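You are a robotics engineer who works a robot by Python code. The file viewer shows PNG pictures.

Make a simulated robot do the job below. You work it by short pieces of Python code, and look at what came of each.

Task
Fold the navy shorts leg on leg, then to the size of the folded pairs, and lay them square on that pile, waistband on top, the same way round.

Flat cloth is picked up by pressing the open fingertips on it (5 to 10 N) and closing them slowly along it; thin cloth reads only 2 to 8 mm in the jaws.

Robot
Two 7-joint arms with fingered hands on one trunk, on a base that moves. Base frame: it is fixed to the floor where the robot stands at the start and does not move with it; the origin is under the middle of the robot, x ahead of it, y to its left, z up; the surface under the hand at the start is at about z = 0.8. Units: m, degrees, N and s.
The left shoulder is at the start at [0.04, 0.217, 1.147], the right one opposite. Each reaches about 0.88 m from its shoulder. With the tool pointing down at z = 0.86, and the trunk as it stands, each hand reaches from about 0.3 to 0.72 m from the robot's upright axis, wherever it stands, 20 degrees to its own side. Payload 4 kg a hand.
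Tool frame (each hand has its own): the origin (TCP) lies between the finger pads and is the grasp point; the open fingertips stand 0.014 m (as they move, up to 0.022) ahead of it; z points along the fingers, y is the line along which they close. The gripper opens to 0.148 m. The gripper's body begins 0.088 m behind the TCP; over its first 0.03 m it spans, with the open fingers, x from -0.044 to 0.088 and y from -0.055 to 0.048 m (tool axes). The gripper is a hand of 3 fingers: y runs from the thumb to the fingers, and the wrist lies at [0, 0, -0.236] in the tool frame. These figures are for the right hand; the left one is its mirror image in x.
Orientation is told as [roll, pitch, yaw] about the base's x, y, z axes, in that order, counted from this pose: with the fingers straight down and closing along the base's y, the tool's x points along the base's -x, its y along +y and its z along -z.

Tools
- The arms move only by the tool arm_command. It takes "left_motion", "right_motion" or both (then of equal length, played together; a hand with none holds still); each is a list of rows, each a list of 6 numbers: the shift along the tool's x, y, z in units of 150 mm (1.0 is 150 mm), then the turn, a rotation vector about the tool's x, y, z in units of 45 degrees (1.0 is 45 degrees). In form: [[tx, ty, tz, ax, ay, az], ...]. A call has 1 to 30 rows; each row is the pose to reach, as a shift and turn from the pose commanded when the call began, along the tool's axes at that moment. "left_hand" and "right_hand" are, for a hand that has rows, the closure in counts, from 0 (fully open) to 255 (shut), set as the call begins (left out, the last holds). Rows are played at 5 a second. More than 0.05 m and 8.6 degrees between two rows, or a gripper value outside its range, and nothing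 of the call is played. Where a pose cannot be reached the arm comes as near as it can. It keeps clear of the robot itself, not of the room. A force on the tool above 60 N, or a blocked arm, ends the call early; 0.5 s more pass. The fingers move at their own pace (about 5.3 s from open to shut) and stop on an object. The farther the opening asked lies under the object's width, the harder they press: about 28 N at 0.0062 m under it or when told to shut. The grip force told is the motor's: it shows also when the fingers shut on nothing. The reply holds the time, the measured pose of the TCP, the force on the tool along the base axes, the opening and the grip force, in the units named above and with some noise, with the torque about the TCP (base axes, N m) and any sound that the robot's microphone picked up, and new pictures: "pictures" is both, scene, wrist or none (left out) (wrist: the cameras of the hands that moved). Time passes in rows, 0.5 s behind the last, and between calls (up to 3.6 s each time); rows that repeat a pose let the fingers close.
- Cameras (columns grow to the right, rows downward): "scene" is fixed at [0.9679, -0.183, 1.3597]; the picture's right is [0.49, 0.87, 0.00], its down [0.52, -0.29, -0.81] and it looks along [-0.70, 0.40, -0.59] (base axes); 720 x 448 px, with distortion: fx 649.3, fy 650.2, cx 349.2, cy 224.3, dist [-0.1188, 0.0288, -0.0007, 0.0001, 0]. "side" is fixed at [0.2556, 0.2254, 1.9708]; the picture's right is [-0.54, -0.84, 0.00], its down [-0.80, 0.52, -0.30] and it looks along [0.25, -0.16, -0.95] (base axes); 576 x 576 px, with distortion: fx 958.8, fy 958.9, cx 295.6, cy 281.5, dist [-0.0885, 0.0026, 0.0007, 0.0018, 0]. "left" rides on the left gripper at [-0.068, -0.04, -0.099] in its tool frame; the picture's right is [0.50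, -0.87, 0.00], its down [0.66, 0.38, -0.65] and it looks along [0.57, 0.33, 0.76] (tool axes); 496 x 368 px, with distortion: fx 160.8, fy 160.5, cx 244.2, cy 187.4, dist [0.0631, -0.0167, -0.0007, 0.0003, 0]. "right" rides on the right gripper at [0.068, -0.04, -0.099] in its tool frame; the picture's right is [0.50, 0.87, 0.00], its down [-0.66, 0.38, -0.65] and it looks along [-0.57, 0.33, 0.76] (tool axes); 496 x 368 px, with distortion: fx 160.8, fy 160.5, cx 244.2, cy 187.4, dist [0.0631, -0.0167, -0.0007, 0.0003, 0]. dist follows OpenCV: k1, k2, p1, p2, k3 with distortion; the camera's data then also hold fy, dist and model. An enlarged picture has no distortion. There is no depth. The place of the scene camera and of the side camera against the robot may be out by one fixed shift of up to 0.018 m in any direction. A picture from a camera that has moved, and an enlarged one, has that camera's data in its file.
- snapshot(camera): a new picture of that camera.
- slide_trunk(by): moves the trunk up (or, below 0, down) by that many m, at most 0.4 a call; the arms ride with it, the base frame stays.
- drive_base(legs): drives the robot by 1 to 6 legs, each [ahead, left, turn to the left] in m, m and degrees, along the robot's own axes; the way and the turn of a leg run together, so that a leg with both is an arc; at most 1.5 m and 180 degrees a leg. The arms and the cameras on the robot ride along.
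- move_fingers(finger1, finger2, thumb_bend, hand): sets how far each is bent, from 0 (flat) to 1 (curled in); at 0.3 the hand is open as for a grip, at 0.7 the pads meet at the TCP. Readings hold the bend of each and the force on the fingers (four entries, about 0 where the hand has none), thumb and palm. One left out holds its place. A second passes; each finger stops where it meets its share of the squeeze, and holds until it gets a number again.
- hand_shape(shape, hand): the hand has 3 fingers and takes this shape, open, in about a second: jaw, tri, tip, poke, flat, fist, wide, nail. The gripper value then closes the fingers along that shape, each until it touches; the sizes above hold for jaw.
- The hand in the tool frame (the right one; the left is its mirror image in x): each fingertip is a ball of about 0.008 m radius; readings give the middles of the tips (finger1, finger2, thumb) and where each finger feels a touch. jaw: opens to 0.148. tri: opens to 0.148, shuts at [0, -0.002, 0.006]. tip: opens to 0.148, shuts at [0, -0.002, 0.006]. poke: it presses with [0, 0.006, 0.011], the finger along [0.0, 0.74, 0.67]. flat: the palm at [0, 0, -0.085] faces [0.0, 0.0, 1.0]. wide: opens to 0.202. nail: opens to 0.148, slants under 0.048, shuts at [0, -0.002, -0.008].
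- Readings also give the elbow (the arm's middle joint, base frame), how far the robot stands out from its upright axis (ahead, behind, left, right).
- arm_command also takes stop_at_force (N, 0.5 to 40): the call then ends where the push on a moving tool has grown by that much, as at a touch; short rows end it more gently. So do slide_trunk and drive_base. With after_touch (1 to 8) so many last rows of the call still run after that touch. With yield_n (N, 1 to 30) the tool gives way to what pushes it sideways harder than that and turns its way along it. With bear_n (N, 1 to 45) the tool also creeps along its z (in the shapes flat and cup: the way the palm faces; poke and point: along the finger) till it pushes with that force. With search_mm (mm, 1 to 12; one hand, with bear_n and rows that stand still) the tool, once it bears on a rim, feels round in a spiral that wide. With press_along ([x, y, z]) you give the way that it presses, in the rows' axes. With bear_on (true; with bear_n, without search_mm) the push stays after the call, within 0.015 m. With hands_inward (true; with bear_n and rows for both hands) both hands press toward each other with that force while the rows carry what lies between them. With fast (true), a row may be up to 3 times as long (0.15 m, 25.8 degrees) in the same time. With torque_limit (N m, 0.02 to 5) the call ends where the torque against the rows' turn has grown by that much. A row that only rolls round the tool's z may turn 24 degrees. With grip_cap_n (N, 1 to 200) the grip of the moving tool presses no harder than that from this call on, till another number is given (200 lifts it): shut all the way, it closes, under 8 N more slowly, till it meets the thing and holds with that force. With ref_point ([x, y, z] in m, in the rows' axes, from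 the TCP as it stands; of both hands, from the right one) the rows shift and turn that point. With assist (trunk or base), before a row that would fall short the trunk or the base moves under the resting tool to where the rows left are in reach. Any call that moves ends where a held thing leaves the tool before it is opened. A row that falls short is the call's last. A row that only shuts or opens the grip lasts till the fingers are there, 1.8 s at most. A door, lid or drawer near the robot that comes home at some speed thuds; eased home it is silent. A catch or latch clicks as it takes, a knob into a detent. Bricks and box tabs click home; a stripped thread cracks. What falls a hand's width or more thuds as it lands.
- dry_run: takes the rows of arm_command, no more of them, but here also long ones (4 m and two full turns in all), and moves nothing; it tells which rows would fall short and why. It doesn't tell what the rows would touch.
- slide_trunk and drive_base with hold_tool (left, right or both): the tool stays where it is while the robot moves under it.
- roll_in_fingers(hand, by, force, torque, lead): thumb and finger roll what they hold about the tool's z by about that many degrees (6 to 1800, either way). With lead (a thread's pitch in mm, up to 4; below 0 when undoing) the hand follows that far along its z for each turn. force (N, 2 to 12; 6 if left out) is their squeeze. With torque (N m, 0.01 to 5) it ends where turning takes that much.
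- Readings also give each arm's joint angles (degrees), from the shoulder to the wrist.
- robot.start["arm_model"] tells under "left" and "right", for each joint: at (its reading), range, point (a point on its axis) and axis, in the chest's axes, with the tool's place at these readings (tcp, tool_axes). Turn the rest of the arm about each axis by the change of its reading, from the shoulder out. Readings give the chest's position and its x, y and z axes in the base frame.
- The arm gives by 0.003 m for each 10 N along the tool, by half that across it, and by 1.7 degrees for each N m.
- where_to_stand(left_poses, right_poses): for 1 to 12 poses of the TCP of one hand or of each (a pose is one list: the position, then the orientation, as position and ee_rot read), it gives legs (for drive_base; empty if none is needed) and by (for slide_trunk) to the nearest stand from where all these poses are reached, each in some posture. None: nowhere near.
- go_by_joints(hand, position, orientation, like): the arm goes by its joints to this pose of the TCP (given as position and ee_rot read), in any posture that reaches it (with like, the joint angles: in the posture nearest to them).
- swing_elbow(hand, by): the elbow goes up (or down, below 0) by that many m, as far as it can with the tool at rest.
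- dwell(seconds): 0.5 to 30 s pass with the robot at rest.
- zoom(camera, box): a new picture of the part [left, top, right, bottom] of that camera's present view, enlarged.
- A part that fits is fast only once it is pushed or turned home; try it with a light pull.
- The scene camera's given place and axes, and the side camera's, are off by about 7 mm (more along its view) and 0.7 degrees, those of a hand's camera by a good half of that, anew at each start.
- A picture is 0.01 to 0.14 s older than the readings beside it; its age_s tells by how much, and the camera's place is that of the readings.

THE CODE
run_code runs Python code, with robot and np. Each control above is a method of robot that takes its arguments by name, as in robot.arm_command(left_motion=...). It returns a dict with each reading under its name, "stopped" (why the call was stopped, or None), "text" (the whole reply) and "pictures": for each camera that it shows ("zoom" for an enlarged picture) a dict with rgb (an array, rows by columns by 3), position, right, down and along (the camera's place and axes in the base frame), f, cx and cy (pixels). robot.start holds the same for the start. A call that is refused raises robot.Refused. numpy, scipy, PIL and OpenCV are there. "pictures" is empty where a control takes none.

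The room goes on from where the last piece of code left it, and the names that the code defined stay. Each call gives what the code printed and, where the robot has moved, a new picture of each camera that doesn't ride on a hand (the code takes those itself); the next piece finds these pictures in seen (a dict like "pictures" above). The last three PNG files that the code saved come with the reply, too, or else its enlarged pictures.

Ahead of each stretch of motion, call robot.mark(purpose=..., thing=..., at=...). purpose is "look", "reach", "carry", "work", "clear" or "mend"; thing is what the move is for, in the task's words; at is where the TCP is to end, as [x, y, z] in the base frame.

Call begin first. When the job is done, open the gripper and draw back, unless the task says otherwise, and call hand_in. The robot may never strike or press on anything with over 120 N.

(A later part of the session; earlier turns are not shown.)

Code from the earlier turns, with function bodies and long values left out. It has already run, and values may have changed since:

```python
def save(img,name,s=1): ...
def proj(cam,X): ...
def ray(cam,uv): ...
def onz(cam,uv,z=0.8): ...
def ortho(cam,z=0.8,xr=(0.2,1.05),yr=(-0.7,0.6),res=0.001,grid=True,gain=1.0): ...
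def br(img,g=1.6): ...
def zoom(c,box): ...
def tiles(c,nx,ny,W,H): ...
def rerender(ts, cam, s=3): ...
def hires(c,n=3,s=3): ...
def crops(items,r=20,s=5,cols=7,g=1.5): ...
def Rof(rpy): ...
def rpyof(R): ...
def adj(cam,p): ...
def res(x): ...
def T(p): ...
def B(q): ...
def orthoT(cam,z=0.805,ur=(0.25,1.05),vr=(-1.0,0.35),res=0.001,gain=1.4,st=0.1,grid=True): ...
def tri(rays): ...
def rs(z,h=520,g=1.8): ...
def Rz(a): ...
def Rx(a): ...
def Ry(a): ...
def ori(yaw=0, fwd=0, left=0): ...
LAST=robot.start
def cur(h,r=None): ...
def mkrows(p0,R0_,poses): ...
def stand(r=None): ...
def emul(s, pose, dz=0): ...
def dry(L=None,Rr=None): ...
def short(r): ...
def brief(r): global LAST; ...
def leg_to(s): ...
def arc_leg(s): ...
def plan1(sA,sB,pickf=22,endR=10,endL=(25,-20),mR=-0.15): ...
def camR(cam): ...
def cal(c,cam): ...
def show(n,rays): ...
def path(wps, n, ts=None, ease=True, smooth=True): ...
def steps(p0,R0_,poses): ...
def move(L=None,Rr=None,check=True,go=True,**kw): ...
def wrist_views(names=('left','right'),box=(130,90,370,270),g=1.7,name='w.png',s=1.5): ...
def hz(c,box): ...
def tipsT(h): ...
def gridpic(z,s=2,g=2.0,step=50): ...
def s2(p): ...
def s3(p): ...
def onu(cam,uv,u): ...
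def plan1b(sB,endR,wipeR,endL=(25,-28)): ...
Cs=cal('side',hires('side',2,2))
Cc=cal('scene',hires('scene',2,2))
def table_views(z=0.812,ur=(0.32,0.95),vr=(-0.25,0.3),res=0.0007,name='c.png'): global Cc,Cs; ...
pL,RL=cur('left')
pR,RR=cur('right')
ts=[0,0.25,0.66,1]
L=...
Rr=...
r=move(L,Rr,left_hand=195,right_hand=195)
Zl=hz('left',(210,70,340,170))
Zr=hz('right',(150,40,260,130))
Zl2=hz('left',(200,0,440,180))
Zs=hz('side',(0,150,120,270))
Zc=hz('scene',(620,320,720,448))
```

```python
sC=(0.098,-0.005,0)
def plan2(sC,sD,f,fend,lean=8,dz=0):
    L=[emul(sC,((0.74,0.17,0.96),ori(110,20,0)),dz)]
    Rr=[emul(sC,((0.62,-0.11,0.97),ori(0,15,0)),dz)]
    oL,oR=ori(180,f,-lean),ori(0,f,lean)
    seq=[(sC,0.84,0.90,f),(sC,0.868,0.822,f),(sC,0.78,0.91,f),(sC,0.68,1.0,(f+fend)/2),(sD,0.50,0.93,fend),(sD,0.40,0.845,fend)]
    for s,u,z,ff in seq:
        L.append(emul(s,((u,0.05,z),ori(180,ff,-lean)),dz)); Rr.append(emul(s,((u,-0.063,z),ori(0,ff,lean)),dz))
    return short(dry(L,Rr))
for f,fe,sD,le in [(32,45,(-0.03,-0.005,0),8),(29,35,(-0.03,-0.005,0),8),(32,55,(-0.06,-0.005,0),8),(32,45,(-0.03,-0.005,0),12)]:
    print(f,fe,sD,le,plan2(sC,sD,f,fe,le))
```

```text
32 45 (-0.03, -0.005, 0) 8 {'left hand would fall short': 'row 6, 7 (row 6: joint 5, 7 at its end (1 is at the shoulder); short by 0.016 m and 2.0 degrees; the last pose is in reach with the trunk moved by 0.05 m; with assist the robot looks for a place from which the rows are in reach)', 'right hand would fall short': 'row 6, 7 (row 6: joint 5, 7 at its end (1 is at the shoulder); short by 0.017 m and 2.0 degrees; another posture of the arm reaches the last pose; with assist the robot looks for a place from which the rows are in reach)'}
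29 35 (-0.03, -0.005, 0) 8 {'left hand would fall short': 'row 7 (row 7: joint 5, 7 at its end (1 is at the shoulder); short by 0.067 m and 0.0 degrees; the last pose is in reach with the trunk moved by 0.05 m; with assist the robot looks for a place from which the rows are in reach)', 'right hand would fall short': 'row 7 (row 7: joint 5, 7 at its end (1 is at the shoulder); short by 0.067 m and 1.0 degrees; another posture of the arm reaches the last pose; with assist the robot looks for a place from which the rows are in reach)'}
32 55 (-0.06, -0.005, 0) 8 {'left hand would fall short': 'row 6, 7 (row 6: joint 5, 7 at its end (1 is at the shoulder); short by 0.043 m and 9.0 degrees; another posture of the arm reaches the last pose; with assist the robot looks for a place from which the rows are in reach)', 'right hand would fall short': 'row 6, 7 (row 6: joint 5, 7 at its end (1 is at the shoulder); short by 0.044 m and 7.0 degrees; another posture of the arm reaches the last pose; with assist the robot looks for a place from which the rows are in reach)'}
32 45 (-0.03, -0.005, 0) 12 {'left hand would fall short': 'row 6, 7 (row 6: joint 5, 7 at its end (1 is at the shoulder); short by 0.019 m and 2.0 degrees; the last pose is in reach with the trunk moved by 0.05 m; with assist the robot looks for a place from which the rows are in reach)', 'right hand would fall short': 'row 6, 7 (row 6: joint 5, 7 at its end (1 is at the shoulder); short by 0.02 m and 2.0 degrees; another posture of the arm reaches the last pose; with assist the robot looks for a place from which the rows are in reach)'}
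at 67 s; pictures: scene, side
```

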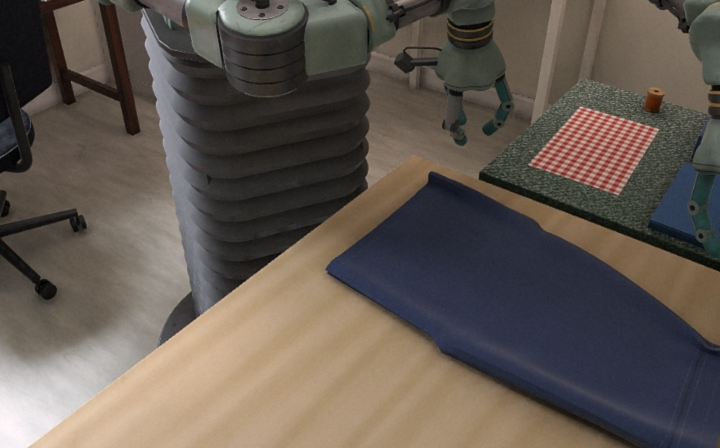

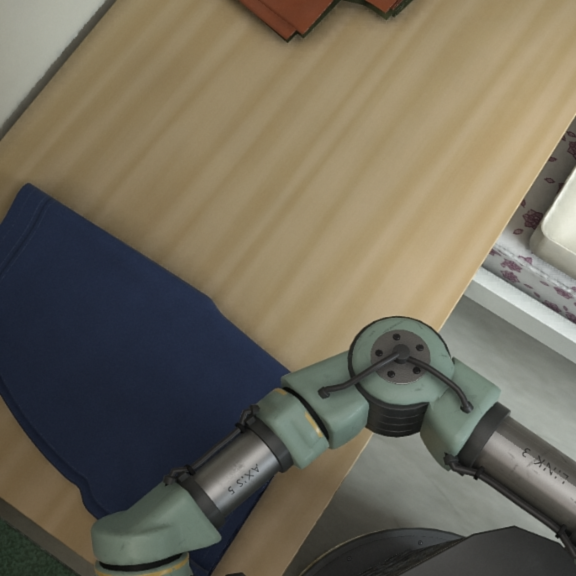

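```python
def fold2_poses(sD,f=30,le=50,fe=-12,ye=5):
    # (stand,u,z,yaw of the right hand,fwd,lean,half distance)
    return [(sC,0.845,0.89,0,f,8,0.0565),(sC,0.868,0.822,0,f,8,0.0565),(sC,0.80,0.89,15,f-2,25,0.060),(sC,0.67,1.01,65,18,le-3,0.065),
            (sD,0.57,1.01,65,18,le-3,0.065),(sD,0.47,0.935,125,2,le,0.066),(sD,0.372,0.845,180-ye,fe,le,0.067),(sD,0.372,0.85,180-ye,fe,le-5,0.12)]
def plan2(sD,**k):
    L=[emul(sC,((0.74,0.17,0.96),ori(110,20,0)))]; Rr=[emul(sC,((0.62,-0.11,0.97),ori(0,15,0)))]
    for s,u,z,y,f,l,hd in fold2_poses(sD,**k):
        L.append(emul(s,((u,-0.006+hd,z),ori(180-y,f,-l)))); Rr.append(emul(s,((u,-0.006-hd,z),ori(y,f,l))))
    return short(dry(L,Rr))
for sD,k in [((-0.002,-0.005,0),{}),((-0.002,-0.005,0),dict(le=40)),((-0.03,-0.005,0),dict(le=45,fe=-5)),((-0.002,-0.005,0),dict(le=45,fe=-20))]:
    print(sD,k,plan2(sD,**k))
```

```text
(-0.002, -0.005, 0) {} {'every row is in reach': ''}
(-0.002, -0.005, 0) {'le': 40} {'every row is in reach': ''}
(-0.03, -0.005, 0) {'le': 45, 'fe': -5} {'every row is in reach': ''}
(-0.002, -0.005, 0) {'le': 45, 'fe': -20} {'every row is in reach': ''}
at 67 s; pictures: scene, side
```

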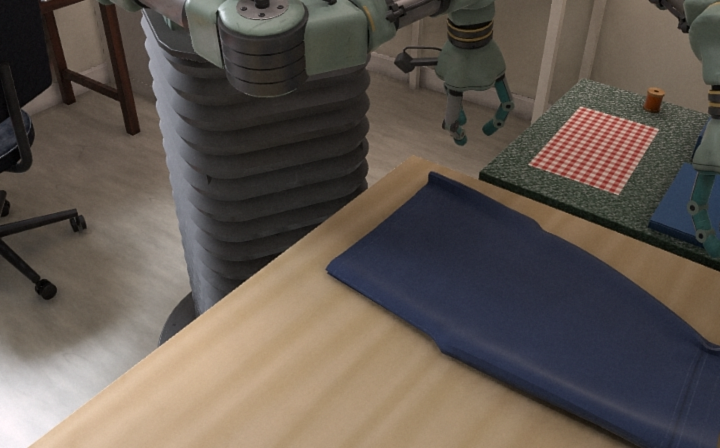

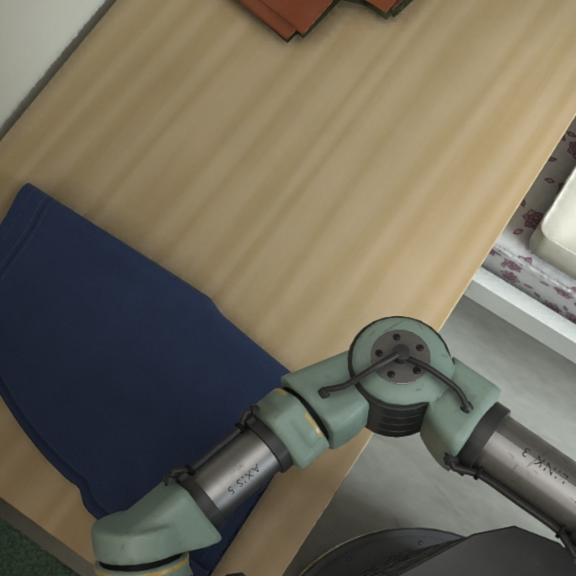

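```python
robot.mark(purpose='reach',thing='navy shorts, waistband',at=[float(x) for x in B([0.868,0.05,0.822])])
L=path([cur('left'),emul(sC,((0.79,0.16,0.945),ori(118,22,-5)))],16)
Rr=path([cur('right'),((0.50,0.02,0.95),ori(-15,6,8)),emul(sC,((0.72,-0.09,0.955),ori(0,20,5)))],16)
r=move(L,Rr,left_hand=250,right_hand=250)
if r:
    r=brief(robot.drive_base(legs=[arc_leg(sC)]))
    for h in('left','right'):
        r=robot.move_fingers(finger1=0.695,finger2=0.695,thumb_bend=0.36,hand=h)
    brief(r); print(r['left_fingertips'],r['right_fingertips'])
    wrist_views(box=(0,0,496,368),s=1.5)
```

```text
L step (np.float64(0.0155), np.float64(7.1))
R step (np.float64(0.0362), np.float64(3.6))
t 71.0 stopped: None stand [  0.059   0.171 -29.6  ] chest z 1.1486
  left p [ 0.7417 -0.0277  0.9452] dir [ 0.28 -0.26 -0.92] F [0.  0.  0.2] w 0.0032 gf 0.1 bend [0.69, 0.69, 0.69] ff [0.1, 0.0, 0.0, 0.0, 0.0, 0.1] elbow [0.56 0.29 1.14]
  right p [ 0.5574 -0.2098  0.9567] dir [ 0.34 -0.1  -0.94] F [ 0.4 -1.5 -0.6] w 0.0031 gf 0.0 bend [0.7, 0.69, 0.69] ff [0.0, 0.1, 0.0, 0.1, 0.0, 0.0] elbow [ 0.23 -0.32  1.15]
  * left joints allow a turn about the tool's z of [220.0, -140.0]
  * right joints allow a turn about the tool's z of [60.0, -310.0]
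t 73.6 stopped: None stand [ 0.096 -0.008  0.3  ] chest z 1.1486
  left p [0.789  0.1607 0.9449] dir [ 0.37 -0.08 -0.92] F [-0.4 -0.4  0.2] w 0.0032 gf 0.0 bend [0.69, 0.69, 0.69] ff [0.0, 0.0, 0.1, 0.0, 0.0, 0.0] elbow [0.47 0.35 1.14]
  right p [ 0.7189 -0.0884  0.9569] dir [ 0.34  0.09 -0.94] F [ 0.8 -0.9 -1.6] w 0.0031 gf 0.0 bend [0.7, 0.69, 0.69] ff [0.1, 0.0, 0.0, 0.0, 0.0, 0.1] elbow [ 0.48 -0.34  1.15]
t 76.0 stopped: None stand [ 0.096 -0.008  0.3  ] chest z 1.1486
  left p [0.7893 0.1607 0.9448] dir [ 0.37 -0.08 -0.92] F [-0.3 -0.3 -0.1] w 0.0626 gf 0.0 bend [0.69, 0.69, 0.38] ff [0.0, 0.0, 0.0, 0.0, 0.1, 0.0] elbow [0.47 0.35 1.14]
  right p [ 0.7192 -0.0885  0.9568] dir [ 0.34  0.09 -0.94] F [ 0.9 -0.8 -1.5] w 0.0621 gf 0.2 bend [0.69, 0.69, 0.42] ff [0.0, 0.1, 0.0, 0.0, 0.0, 0.1] elbow [ 0.48 -0.34  1.15]
[[-0.0076, 0.0049, 0.0064], [0.0073, 0.005, 0.006], [0.0004, -0.0727, 0.0062]] [[0.0087, 0.0046, 0.0057], [-0.0095, 0.0048, 0.0067], [0.0, -0.0714, 0.0069]]
at 76 s; pictures: scene, side, w.png
```

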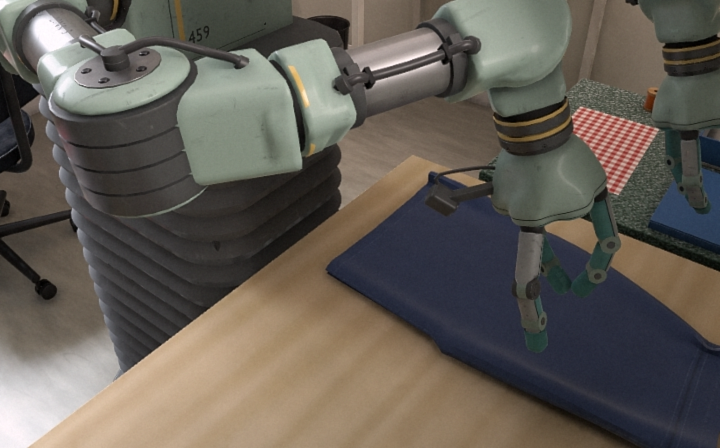

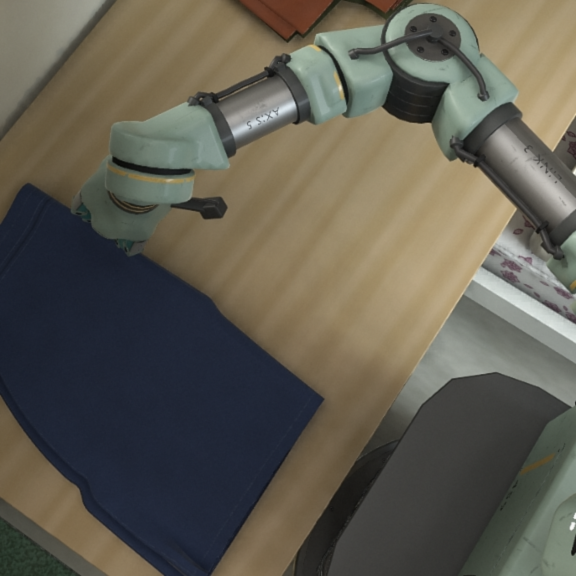

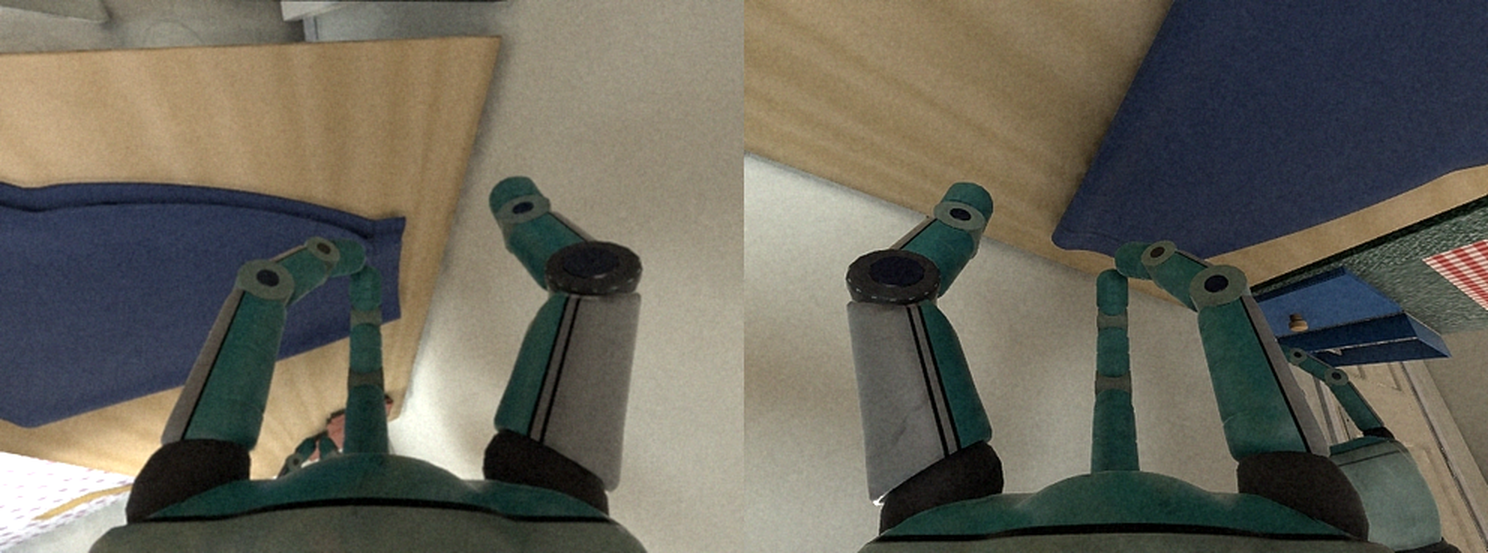

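```python
def pin_pose(h,R,pin_uv,zpin):
    t=np.array(LAST[h+'_fingertips']); w=(R@t.T).T
    mid=w[:2].mean(0); low=w[:2,2].min()
    p=np.array([pin_uv[0]-mid[0],pin_uv[1]-mid[1],zpin-low]); return p,(p+w).round(4)
oL=ori(180,30,-6); oR=ori(0,30,6.3)
pL,tl=pin_pose('left',oL,(0.868,0.045),0.8132); pR,tr=pin_pose('right',oR,(0.868,-0.056),0.8132)
print(pL,tl,pR,tr)
back=lambda p,R,d: p-R[:,2]*d
L=path([cur('left'),(pL+[-0.004,0.002,0.05],oL),(back(pL,oL,0.003),oL)],16,ts=[0,0.7,1])
Rr=path([cur('right'),(pR+[-0.004,-0.002,0.05],oR),(back(pR,oR,0.003),oR)],16,ts=[0,0.7,1])
r=move(L,Rr)
if r:
    print(tipsT('left'),tipsT('right'))
    r=brief(robot.arm_command(left_motion=[[0.]*6]*5,right_motion=[[0.]*6]*5,bear_n=5)); print(tipsT('left'),tipsT('right'))
    wrist_views(box=(130,80,370,260))
```

```text
[0.8652 0.0505 0.822 ] [[0.8616 0.0448 0.8132]
 [0.8744 0.0452 0.821 ]
 [0.8706 0.1222 0.8096]] [ 0.8647 -0.0613  0.822 ] [[ 0.8599 -0.0559  0.8132]
 [ 0.8761 -0.0561  0.8214]
 [ 0.8701 -0.1316  0.8085]]
L step (np.float64(0.018), np.float64(7.1))
R step (np.float64(0.0202), np.float64(1.1))
t 80.3 stopped: None stand [ 0.096 -0.008  0.3  ] chest z 1.1485
  left p [0.8641 0.0505 0.8245] dir [ 0.5  -0.1  -0.86] F [-0.4 -0.7  0.7] w 0.0626 gf 0.1 bend [0.7, 0.69, 0.38] ff [0.0, 0.1, 0.0, 0.0, 0.0, 0.0] elbow [0.49 0.2  1.06]
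  right p [ 0.8639 -0.062   0.8246] dir [ 0.5   0.1  -0.86] F [ 2.  -1.4  0. ] w 0.0631 gf 0.1 bend [0.69, 0.69, 0.38] ff [0.1, 0.0, 0.1, 0.1, 0.0, 0.0] elbow [ 0.49 -0.21  1.07]
  * left joints allow a turn about the tool's z of [290.0, -70.0]
  * right joints allow a turn about the tool's z of [70.0, -290.0]
[[0.8606, 0.0448, 0.8157], [0.8733, 0.0451, 0.8235], [0.8697, 0.1222, 0.8121]] [[0.8606, -0.0559, 0.8163], [0.8754, -0.0568, 0.824], [0.8686, -0.1329, 0.8119]]
t 81.9 stopped: None stand [ 0.096 -0.008  0.3  ] chest z 1.1486
  left p [0.8655 0.05   0.8217] dir [ 0.5  -0.1  -0.86] F [-1.1 -0.1  1.7] w 0.0622 gf 0.1 bend [0.7, 0.69, 0.38] ff [0.0, 0.1, 0.1, 0.1, 0.1, 0.1] elbow [0.49 0.19 1.06]
  right p [ 0.8662 -0.0611  0.8208] dir [ 0.5   0.11 -0.86] F [-0.9 -0.9  3.1] w 0.0673 gf 0.1 bend [0.7, 0.69, 0.36] ff [0.1, 0.0, 0.0, 0.1, 0.0, 0.0] elbow [ 0.49 -0.2   1.06]
  * left joints allow a turn about the tool's z of [280.0, -70.0]
  * right joints allow a turn about the tool's z of [70.0, -280.0]
[[0.8614, 0.0452, 0.8142], [0.8747, 0.0446, 0.8207], [0.8711, 0.1217, 0.8093]] [[0.8626, -0.0556, 0.8132], [0.8776, -0.0558, 0.8202], [0.8711, -0.136, 0.808]]
at 82 s; pictures: scene, side, w.png
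```

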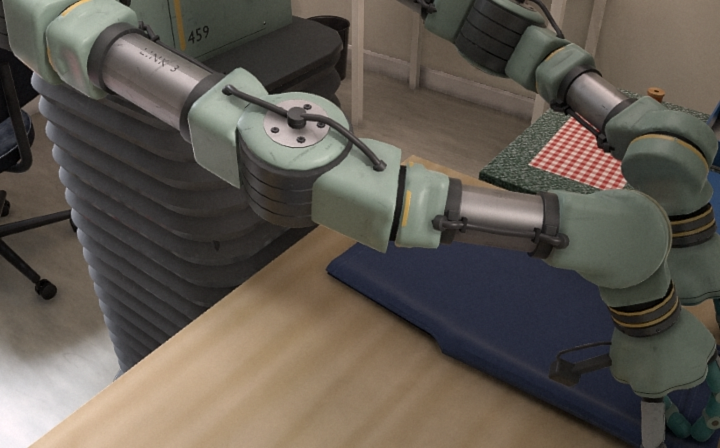

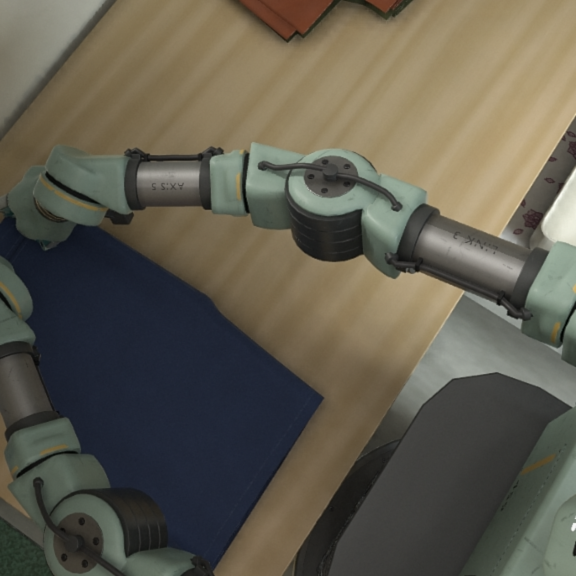

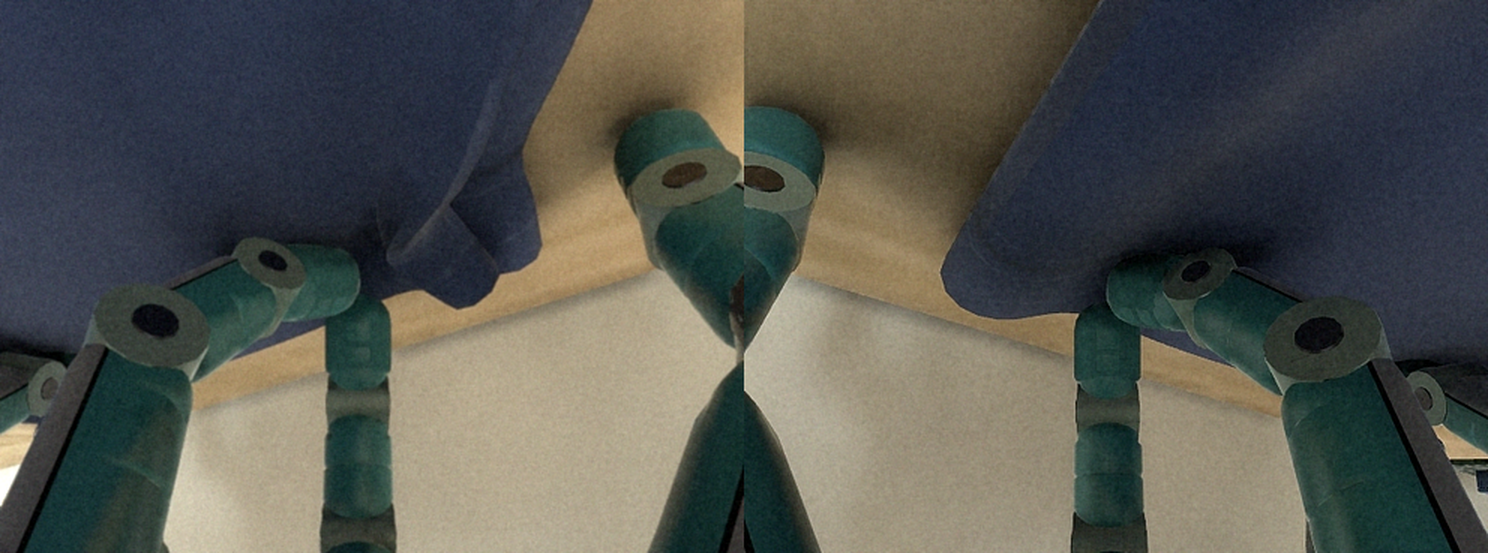

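```python
r=brief(robot.arm_command(left_motion=[[0.]*6]*4,bear_n=5)); print(tipsT('left'))
r=robot.move_fingers(thumb_bend=0.66,hand='left'); r=brief(robot.move_fingers(thumb_bend=0.66,hand='right')); print(tipsT('left'),tipsT('right'))
wrist_views(box=(170,105,330,225),g=2.2)
```

```text
t 83.3 stopped: None stand [ 0.096 -0.008  0.3  ] chest z 1.1486
  left p [0.8658 0.0502 0.8206] dir [ 0.5  -0.1  -0.86] F [-1.6 -0.5  3.2] w 0.0673 gf 0.0 bend [0.7, 0.69, 0.36] ff [0.0, 0.0, 0.1, 0.1, 0.1, 0.0] elbow [0.49 0.19 1.06]
  right p [ 0.8662 -0.0613  0.8209] dir [ 0.5   0.11 -0.86] F [-0.6 -0.6  3.5] w 0.0631 gf 0.0 bend [0.7, 0.69, 0.38] ff [0.0, 0.0, 0.0, 0.0, 0.3, 0.1] elbow [ 0.49 -0.2   1.06]
  * left joints allow a turn about the tool's z of [280.0, -70.0]
[[0.8627, 0.0444, 0.8133], [0.875, 0.0448, 0.8196], [0.8719, 0.1261, 0.8075]]
t 85.8 stopped: None stand [ 0.096 -0.008  0.3  ] chest z 1.1486
  left p [0.8667 0.0505 0.8206] dir [ 0.5  -0.1  -0.86] F [-1.8  1.4  3.7] w 0.0087 gf 0.0 bend [0.7, 0.69, 0.66] ff [0.0, 0.0, 0.0, 0.0, 0.0, 0.1] elbow [0.49 0.19 1.06]
  right p [ 0.8667 -0.0626  0.8211] dir [ 0.5   0.1  -0.86] F [ 0.3 -2.8  3.7] w 0.0107 gf 0.0 bend [0.7, 0.69, 0.65] ff [0.0, 0.0, 0.0, 0.1, 0.0, 0.1] elbow [ 0.49 -0.2   1.07]
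[[0.8635, 0.0433, 0.8137], [0.8773, 0.0443, 0.8201], [0.8702, 0.0666, 0.8141]] [[0.8631, -0.0558, 0.8153], [0.8771, -0.0567, 0.8216], [0.8704, -0.081, 0.8139]]
at 86 s; pictures: scene, side, w.png
```

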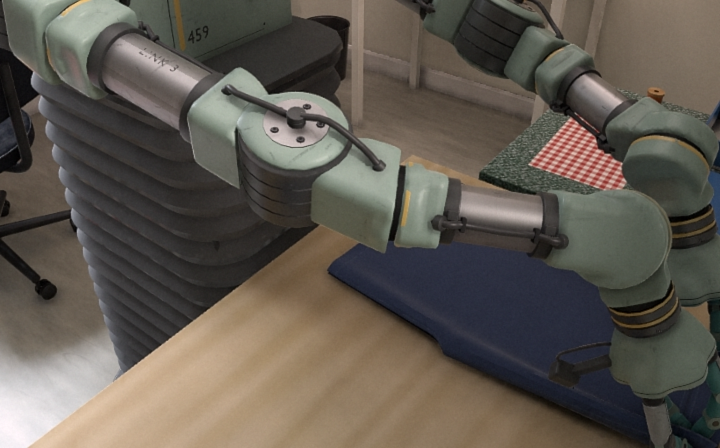

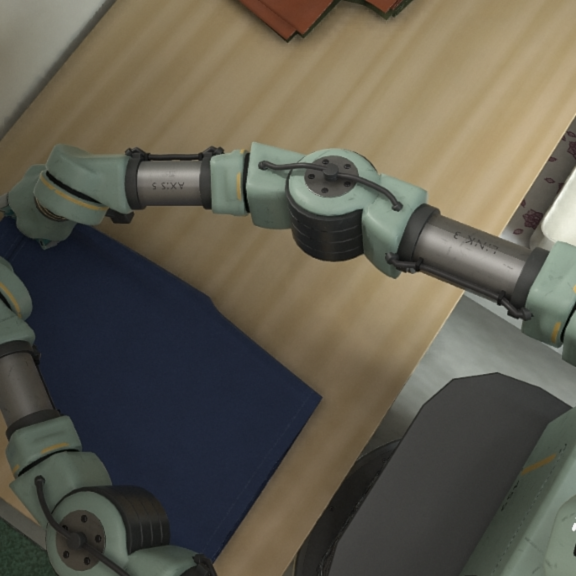

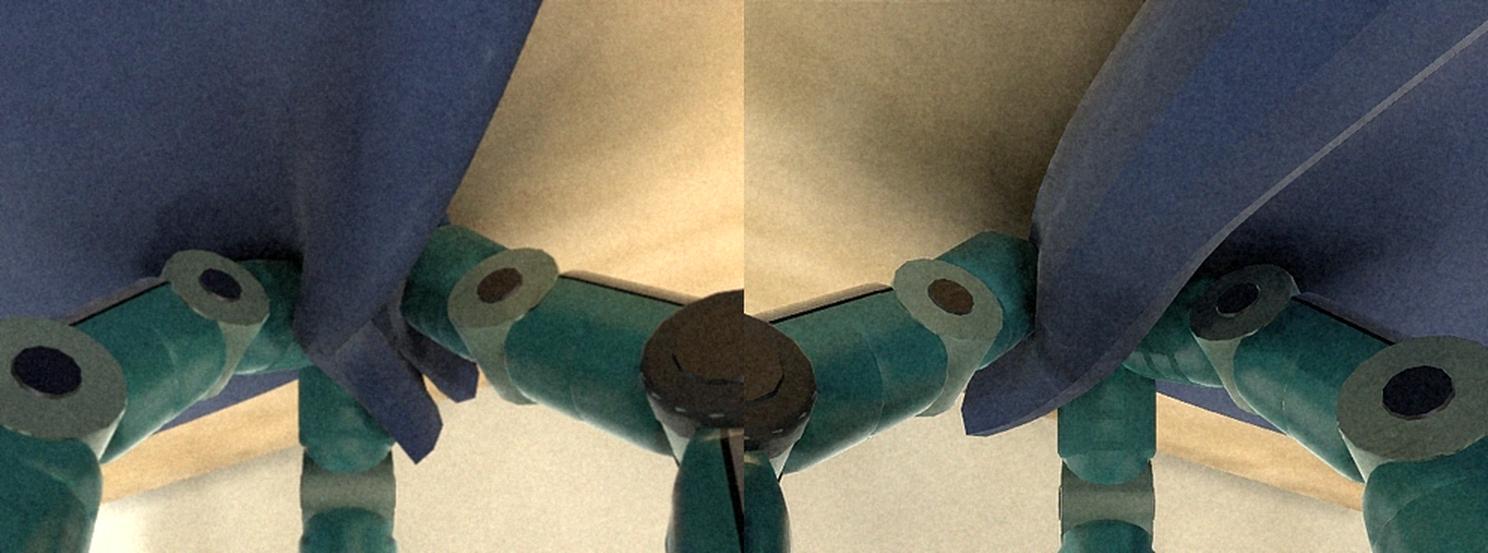

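```python
r=brief(robot.arm_command(left_motion=[[0.]*6]*3,right_motion=[[0.]*6]*3,left_hand=255,right_hand=255)); print(r['left_fingertips'],r['right_fingertips'])
wrist_views(box=(170,105,330,225),g=2.2,name='w0.png')
robot.mark(purpose='work',thing='navy shorts, waistband over the legs',at=[float(x) for x in B([0.372,0.06,0.845])])
pL,RL=cur('left'); pR,RR=cur('right'); vm=(pL[1]+pR[1])/2; print(vm,pL[1]-pR[1])
def pair(u,z,y,f,l,hd,vm): return ((u,vm+hd,z),ori(180-y,f,-l)),((u,vm-hd,z),ori(y,f,l))
w1=pair(0.853,0.843,0,30,9,0.0565,vm); w2=pair(0.80,0.892,15,28,24,0.059,vm)
L=path([(pL,RL),w1[0],w2[0]],8,ts=[0,0.35,1]); Rr=path([(pR,RR),w1[1],w2[1]],8,ts=[0,0.35,1])
r=move(L,Rr)
wrist_views(box=(100,60,400,290),g=2.2)
```

```text
t 87.4 stopped: None stand [ 0.096 -0.008  0.3  ] chest z 1.1486
  left p [0.8666 0.0497 0.8205] dir [ 0.5  -0.1  -0.86] F [-2.2 -1.1  2.8] w 0.0003 gf 28.1 bend [0.71, 0.7, 0.67] ff [0.1, 0.1, 0.0, 0.0, 0.0, 0.0] elbow [0.49 0.19 1.06]
  right p [ 0.8663 -0.06    0.8213] dir [ 0.5   0.11 -0.86] F [ 0.3 -0.   3.1] w 0.0037 gf 28.4 bend [0.71, 0.7, 0.65] ff [0.1, 0.1, 0.0, 0.0, 0.1, 0.0] elbow [ 0.49 -0.2   1.06]
  * left joints allow a turn about the tool's z of [280.0, -70.0]
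  * right joints allow a turn about the tool's z of [70.0, -280.0]
[[-0.0016, 0.0042, 0.0065], [0.0069, 0.0027, 0.0074], [0.0001, -0.0143, 0.0062]] [[0.0031, 0.0031, 0.0062], [-0.0067, 0.0021, 0.0067], [-0.0008, -0.0155, 0.0054]]
-0.0051752254125663755 0.1096935339888302
L step (np.float64(0.0167), np.float64(4.4))
R step (np.float64(0.0167), np.float64(4.4))
t 90.7 stopped: None stand [ 0.096 -0.008  0.3  ] chest z 1.1485
  left p [0.8008 0.0539 0.8899] dir [ 0.46 -0.39 -0.8 ] F [-1.2 -0.8  0.4] w 0.001 gf 27.8 bend [0.73, 0.69, 0.67] ff [0.0, 0.0, 0.1, 0.0, 0.1, 0.0] elbow [0.47 0.32 1.05]
  right p [ 0.8004 -0.0658  0.8893] dir [ 0.46  0.38 -0.8 ] F [ 0.9 -2.1 -2.3] w 0.0036 gf 27.9 bend [0.71, 0.7, 0.65] ff [0.1, 0.0, 0.0, 0.0, 0.0, 0.1] elbow [ 0.47 -0.34  1.07]
  * left joints allow a turn about the tool's z of [280.0, -90.0]
  * right joints allow a turn about the tool's z of [90.0, -280.0]
at 91 s; pictures: scene, side, w0.png, w.png
```

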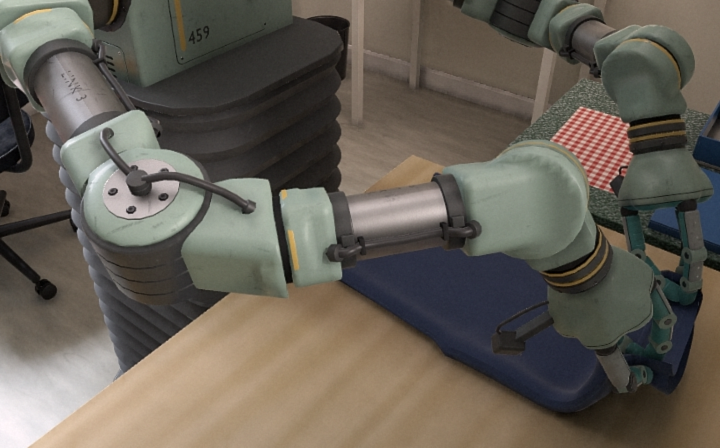

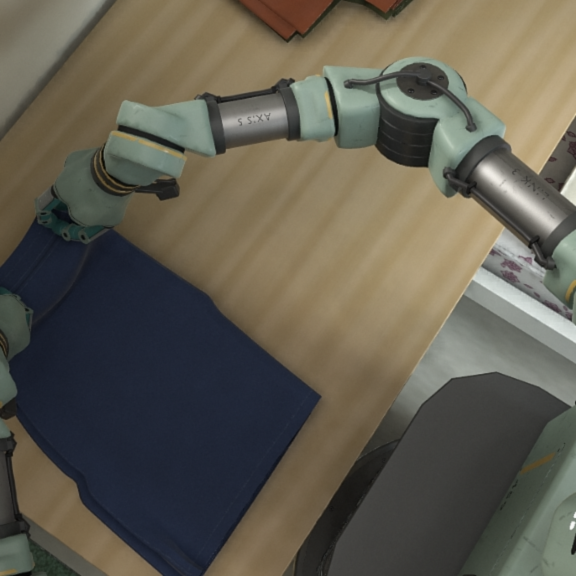

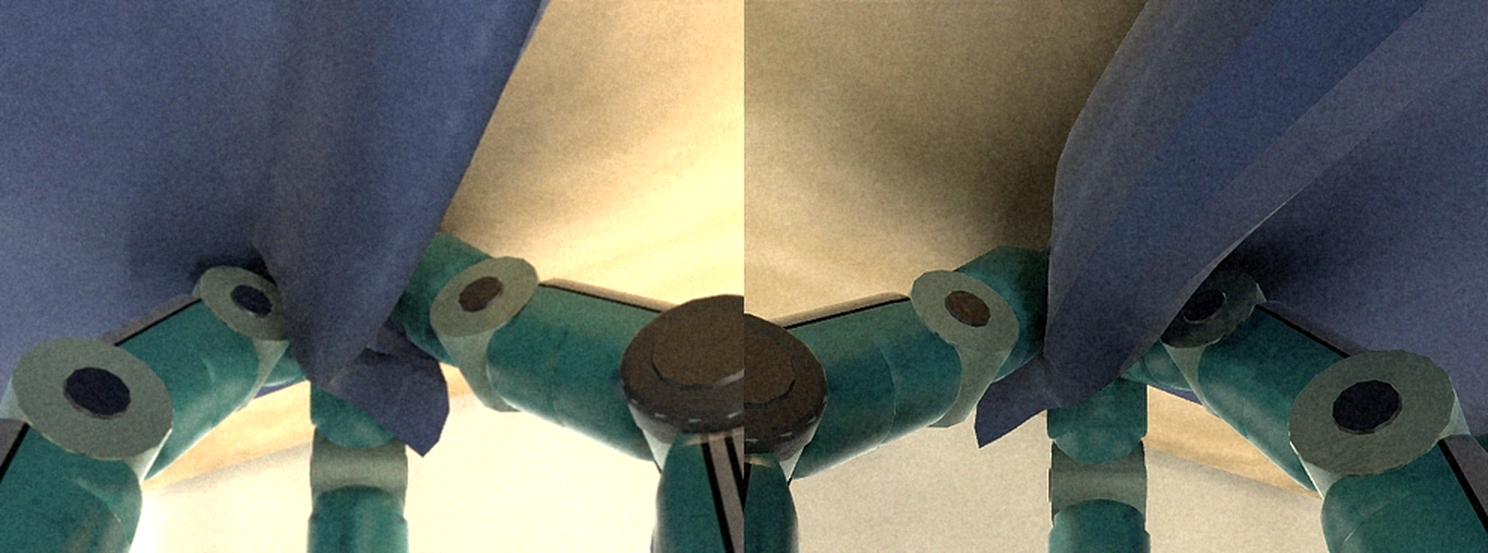

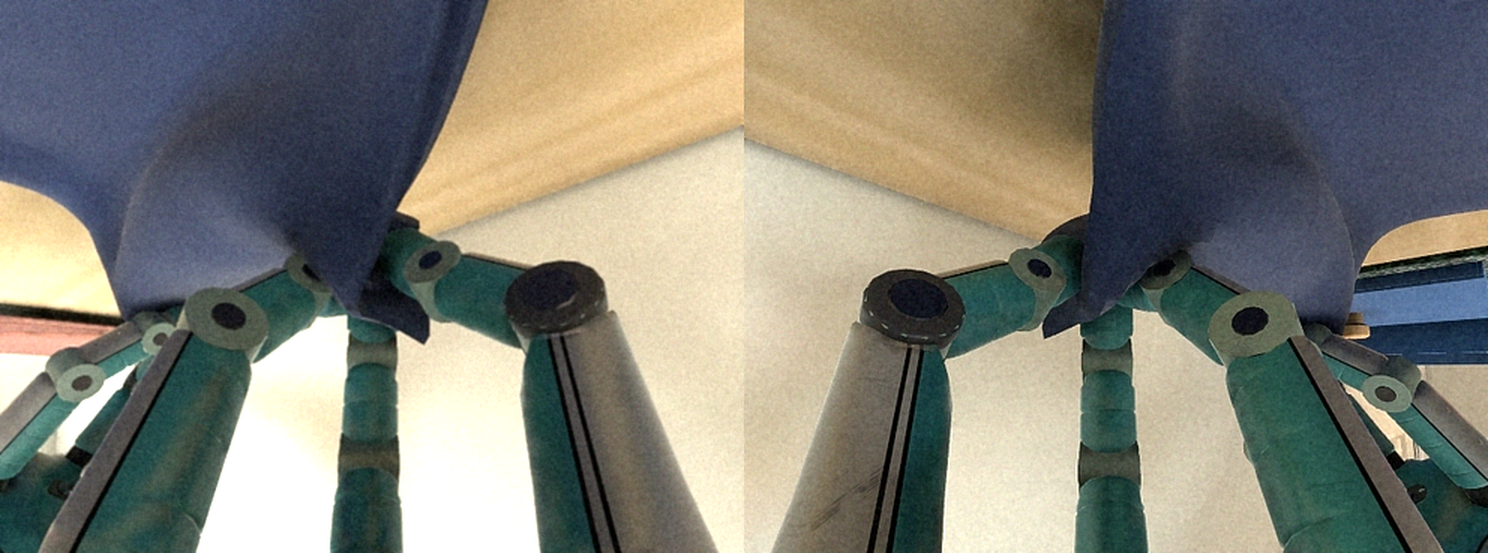

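```python
w3=pair(0.735,0.955,42,23,38,0.061,vm); w4=pair(0.67,1.01,70,16,47,0.063,vm)
L=path([cur('left'),w3[0],w4[0]],11,ts=[0,0.5,1]); Rr=path([cur('right'),w3[1],w4[1]],11,ts=[0,0.5,1])
r=move(L,Rr)
if r and not r['stopped']:
    s=stand(); r=brief(robot.drive_base(legs=[[-0.10,0.0,0.0]]))
    table_views(z=0.808,ur=(0.3,0.85),vr=(-0.25,0.3))
    wrist_views(box=(0,0,496,368),g=2)
```

```text
L step (np.float64(0.0207), np.float64(6.2))
R step (np.float64(0.0207), np.float64(6.2))
t 94.6 stopped: None stand [ 0.096 -0.008  0.3  ] chest z 1.1485
  left p [0.6689 0.057  1.0119] dir [ 0.24 -0.73 -0.64] F [-1.7 -2.  -0.6] w 0.001 gf 28.8 bend [0.74, 0.69, 0.67] ff [0.0, 0.1, 0.0, 0.0, 0.1, 0.1] elbow [0.43 0.42 1.08]
  right p [ 0.6681 -0.0672  1.0112] dir [ 0.24  0.73 -0.64] F [ 1.5  0.4 -3.7] w 0.0032 gf 28.2 bend [0.71, 0.7, 0.66] ff [0.1, 0.0, 0.0, 0.0, 0.1, 0.0] elbow [ 0.43 -0.44  1.09]
  * left joints allow a turn about the tool's z of [220.0, -150.0]
  * right joints allow a turn about the tool's z of [120.0, -220.0]
t 96.6 stopped: None stand [-0.006 -0.003  0.3  ] chest z 1.1485
  left p [0.5694 0.0569 1.011 ] dir [ 0.24 -0.73 -0.64] F [-2.  -2.  -0.4] w 0.001 gf 28.5 bend [0.74, 0.69, 0.67] ff [0.1, 0.0, 0.1, 0.1, 0.0, 0.1] elbow [0.33 0.42 1.08]
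  right p [ 0.5691 -0.0675  1.0101] dir [ 0.24  0.73 -0.64] F [ 1.   0.5 -3.1] w 0.0032 gf 27.8 bend [0.71, 0.7, 0.66] ff [0.0, 0.0, 0.0, 0.1, 0.0, 0.0] elbow [ 0.33 -0.44  1.09]
at 98 s; pictures: scene, side, c.png, w.png
```

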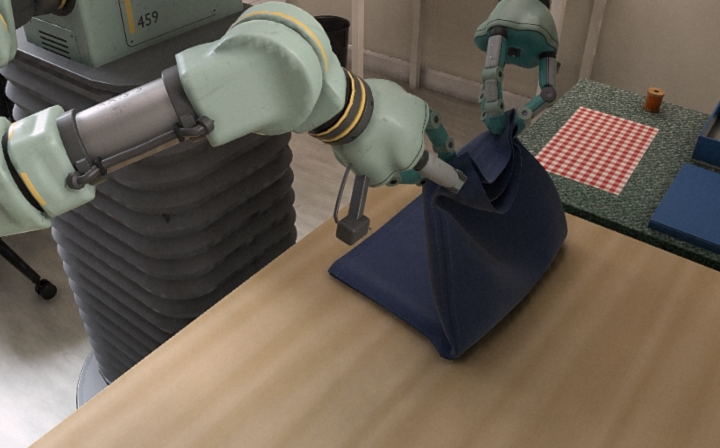

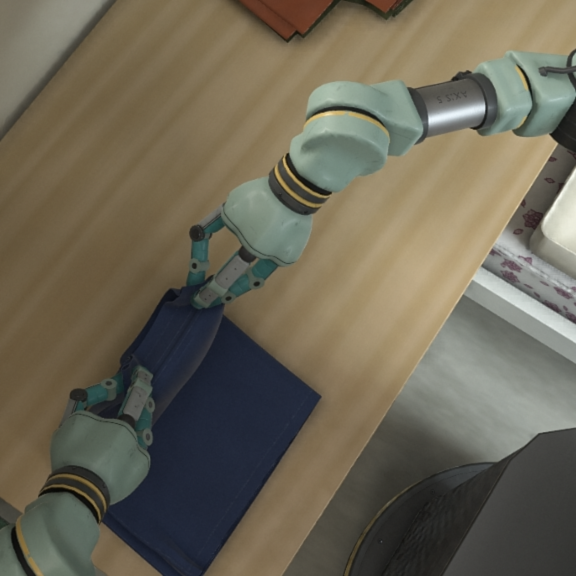

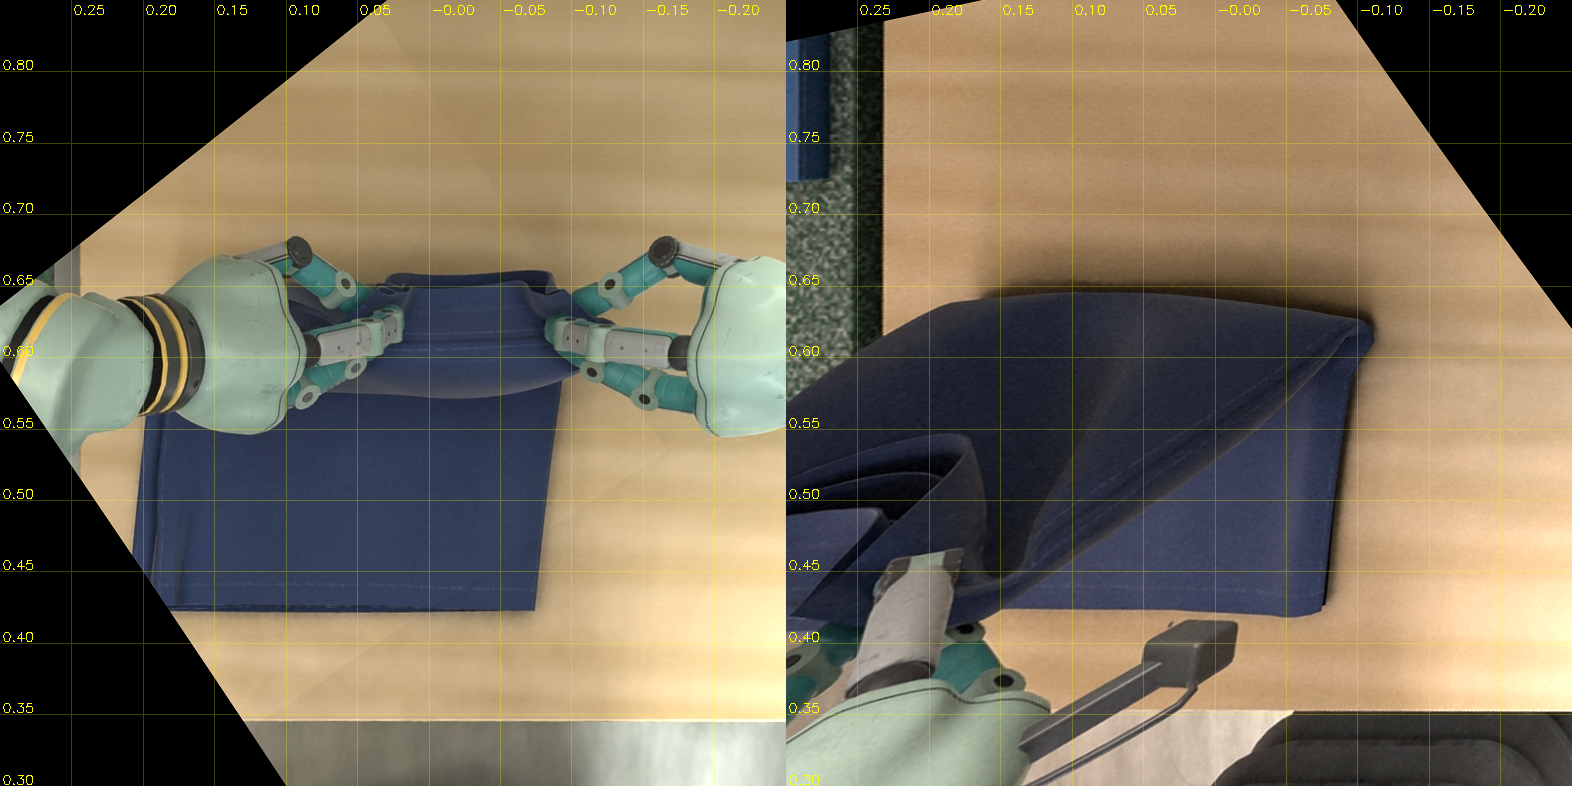

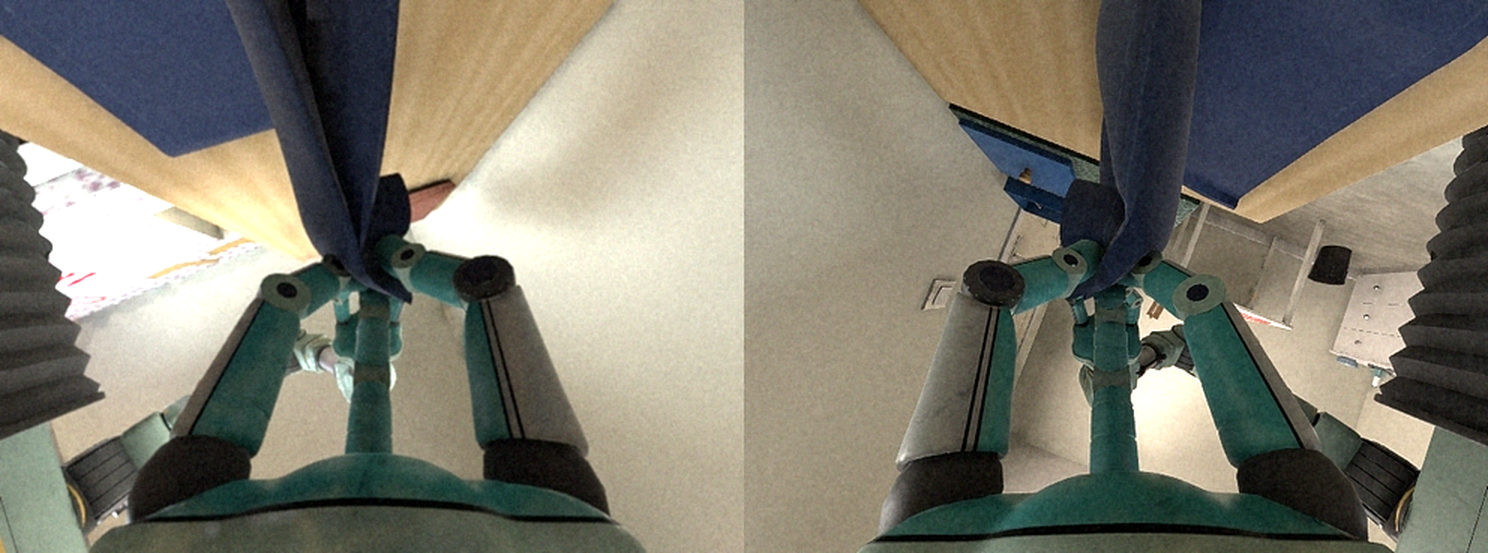

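```python
a=zoom('scene',(400,80,600,240)); b=zoom('side',(80,250,250,440))
save(np.hstack([rs(a,700,2.2),rs(b,700,2.2)]),'a.png')
wrist_views(box=(170,90,330,225),g=2.6)
print(LAST['left_fingertips'],LAST['right_fingertips'])
```

```text
[[0.0031, 0.0046, 0.0031], [0.0103, -0.0012, 0.0085], [0.0001, -0.0143, 0.0062]] [[0.0017, 0.0048, 0.0066], [-0.0068, 0.0025, 0.0073], [0.0003, -0.0134, 0.0048]]
at 98 s; pictures: a.png, w.png
```

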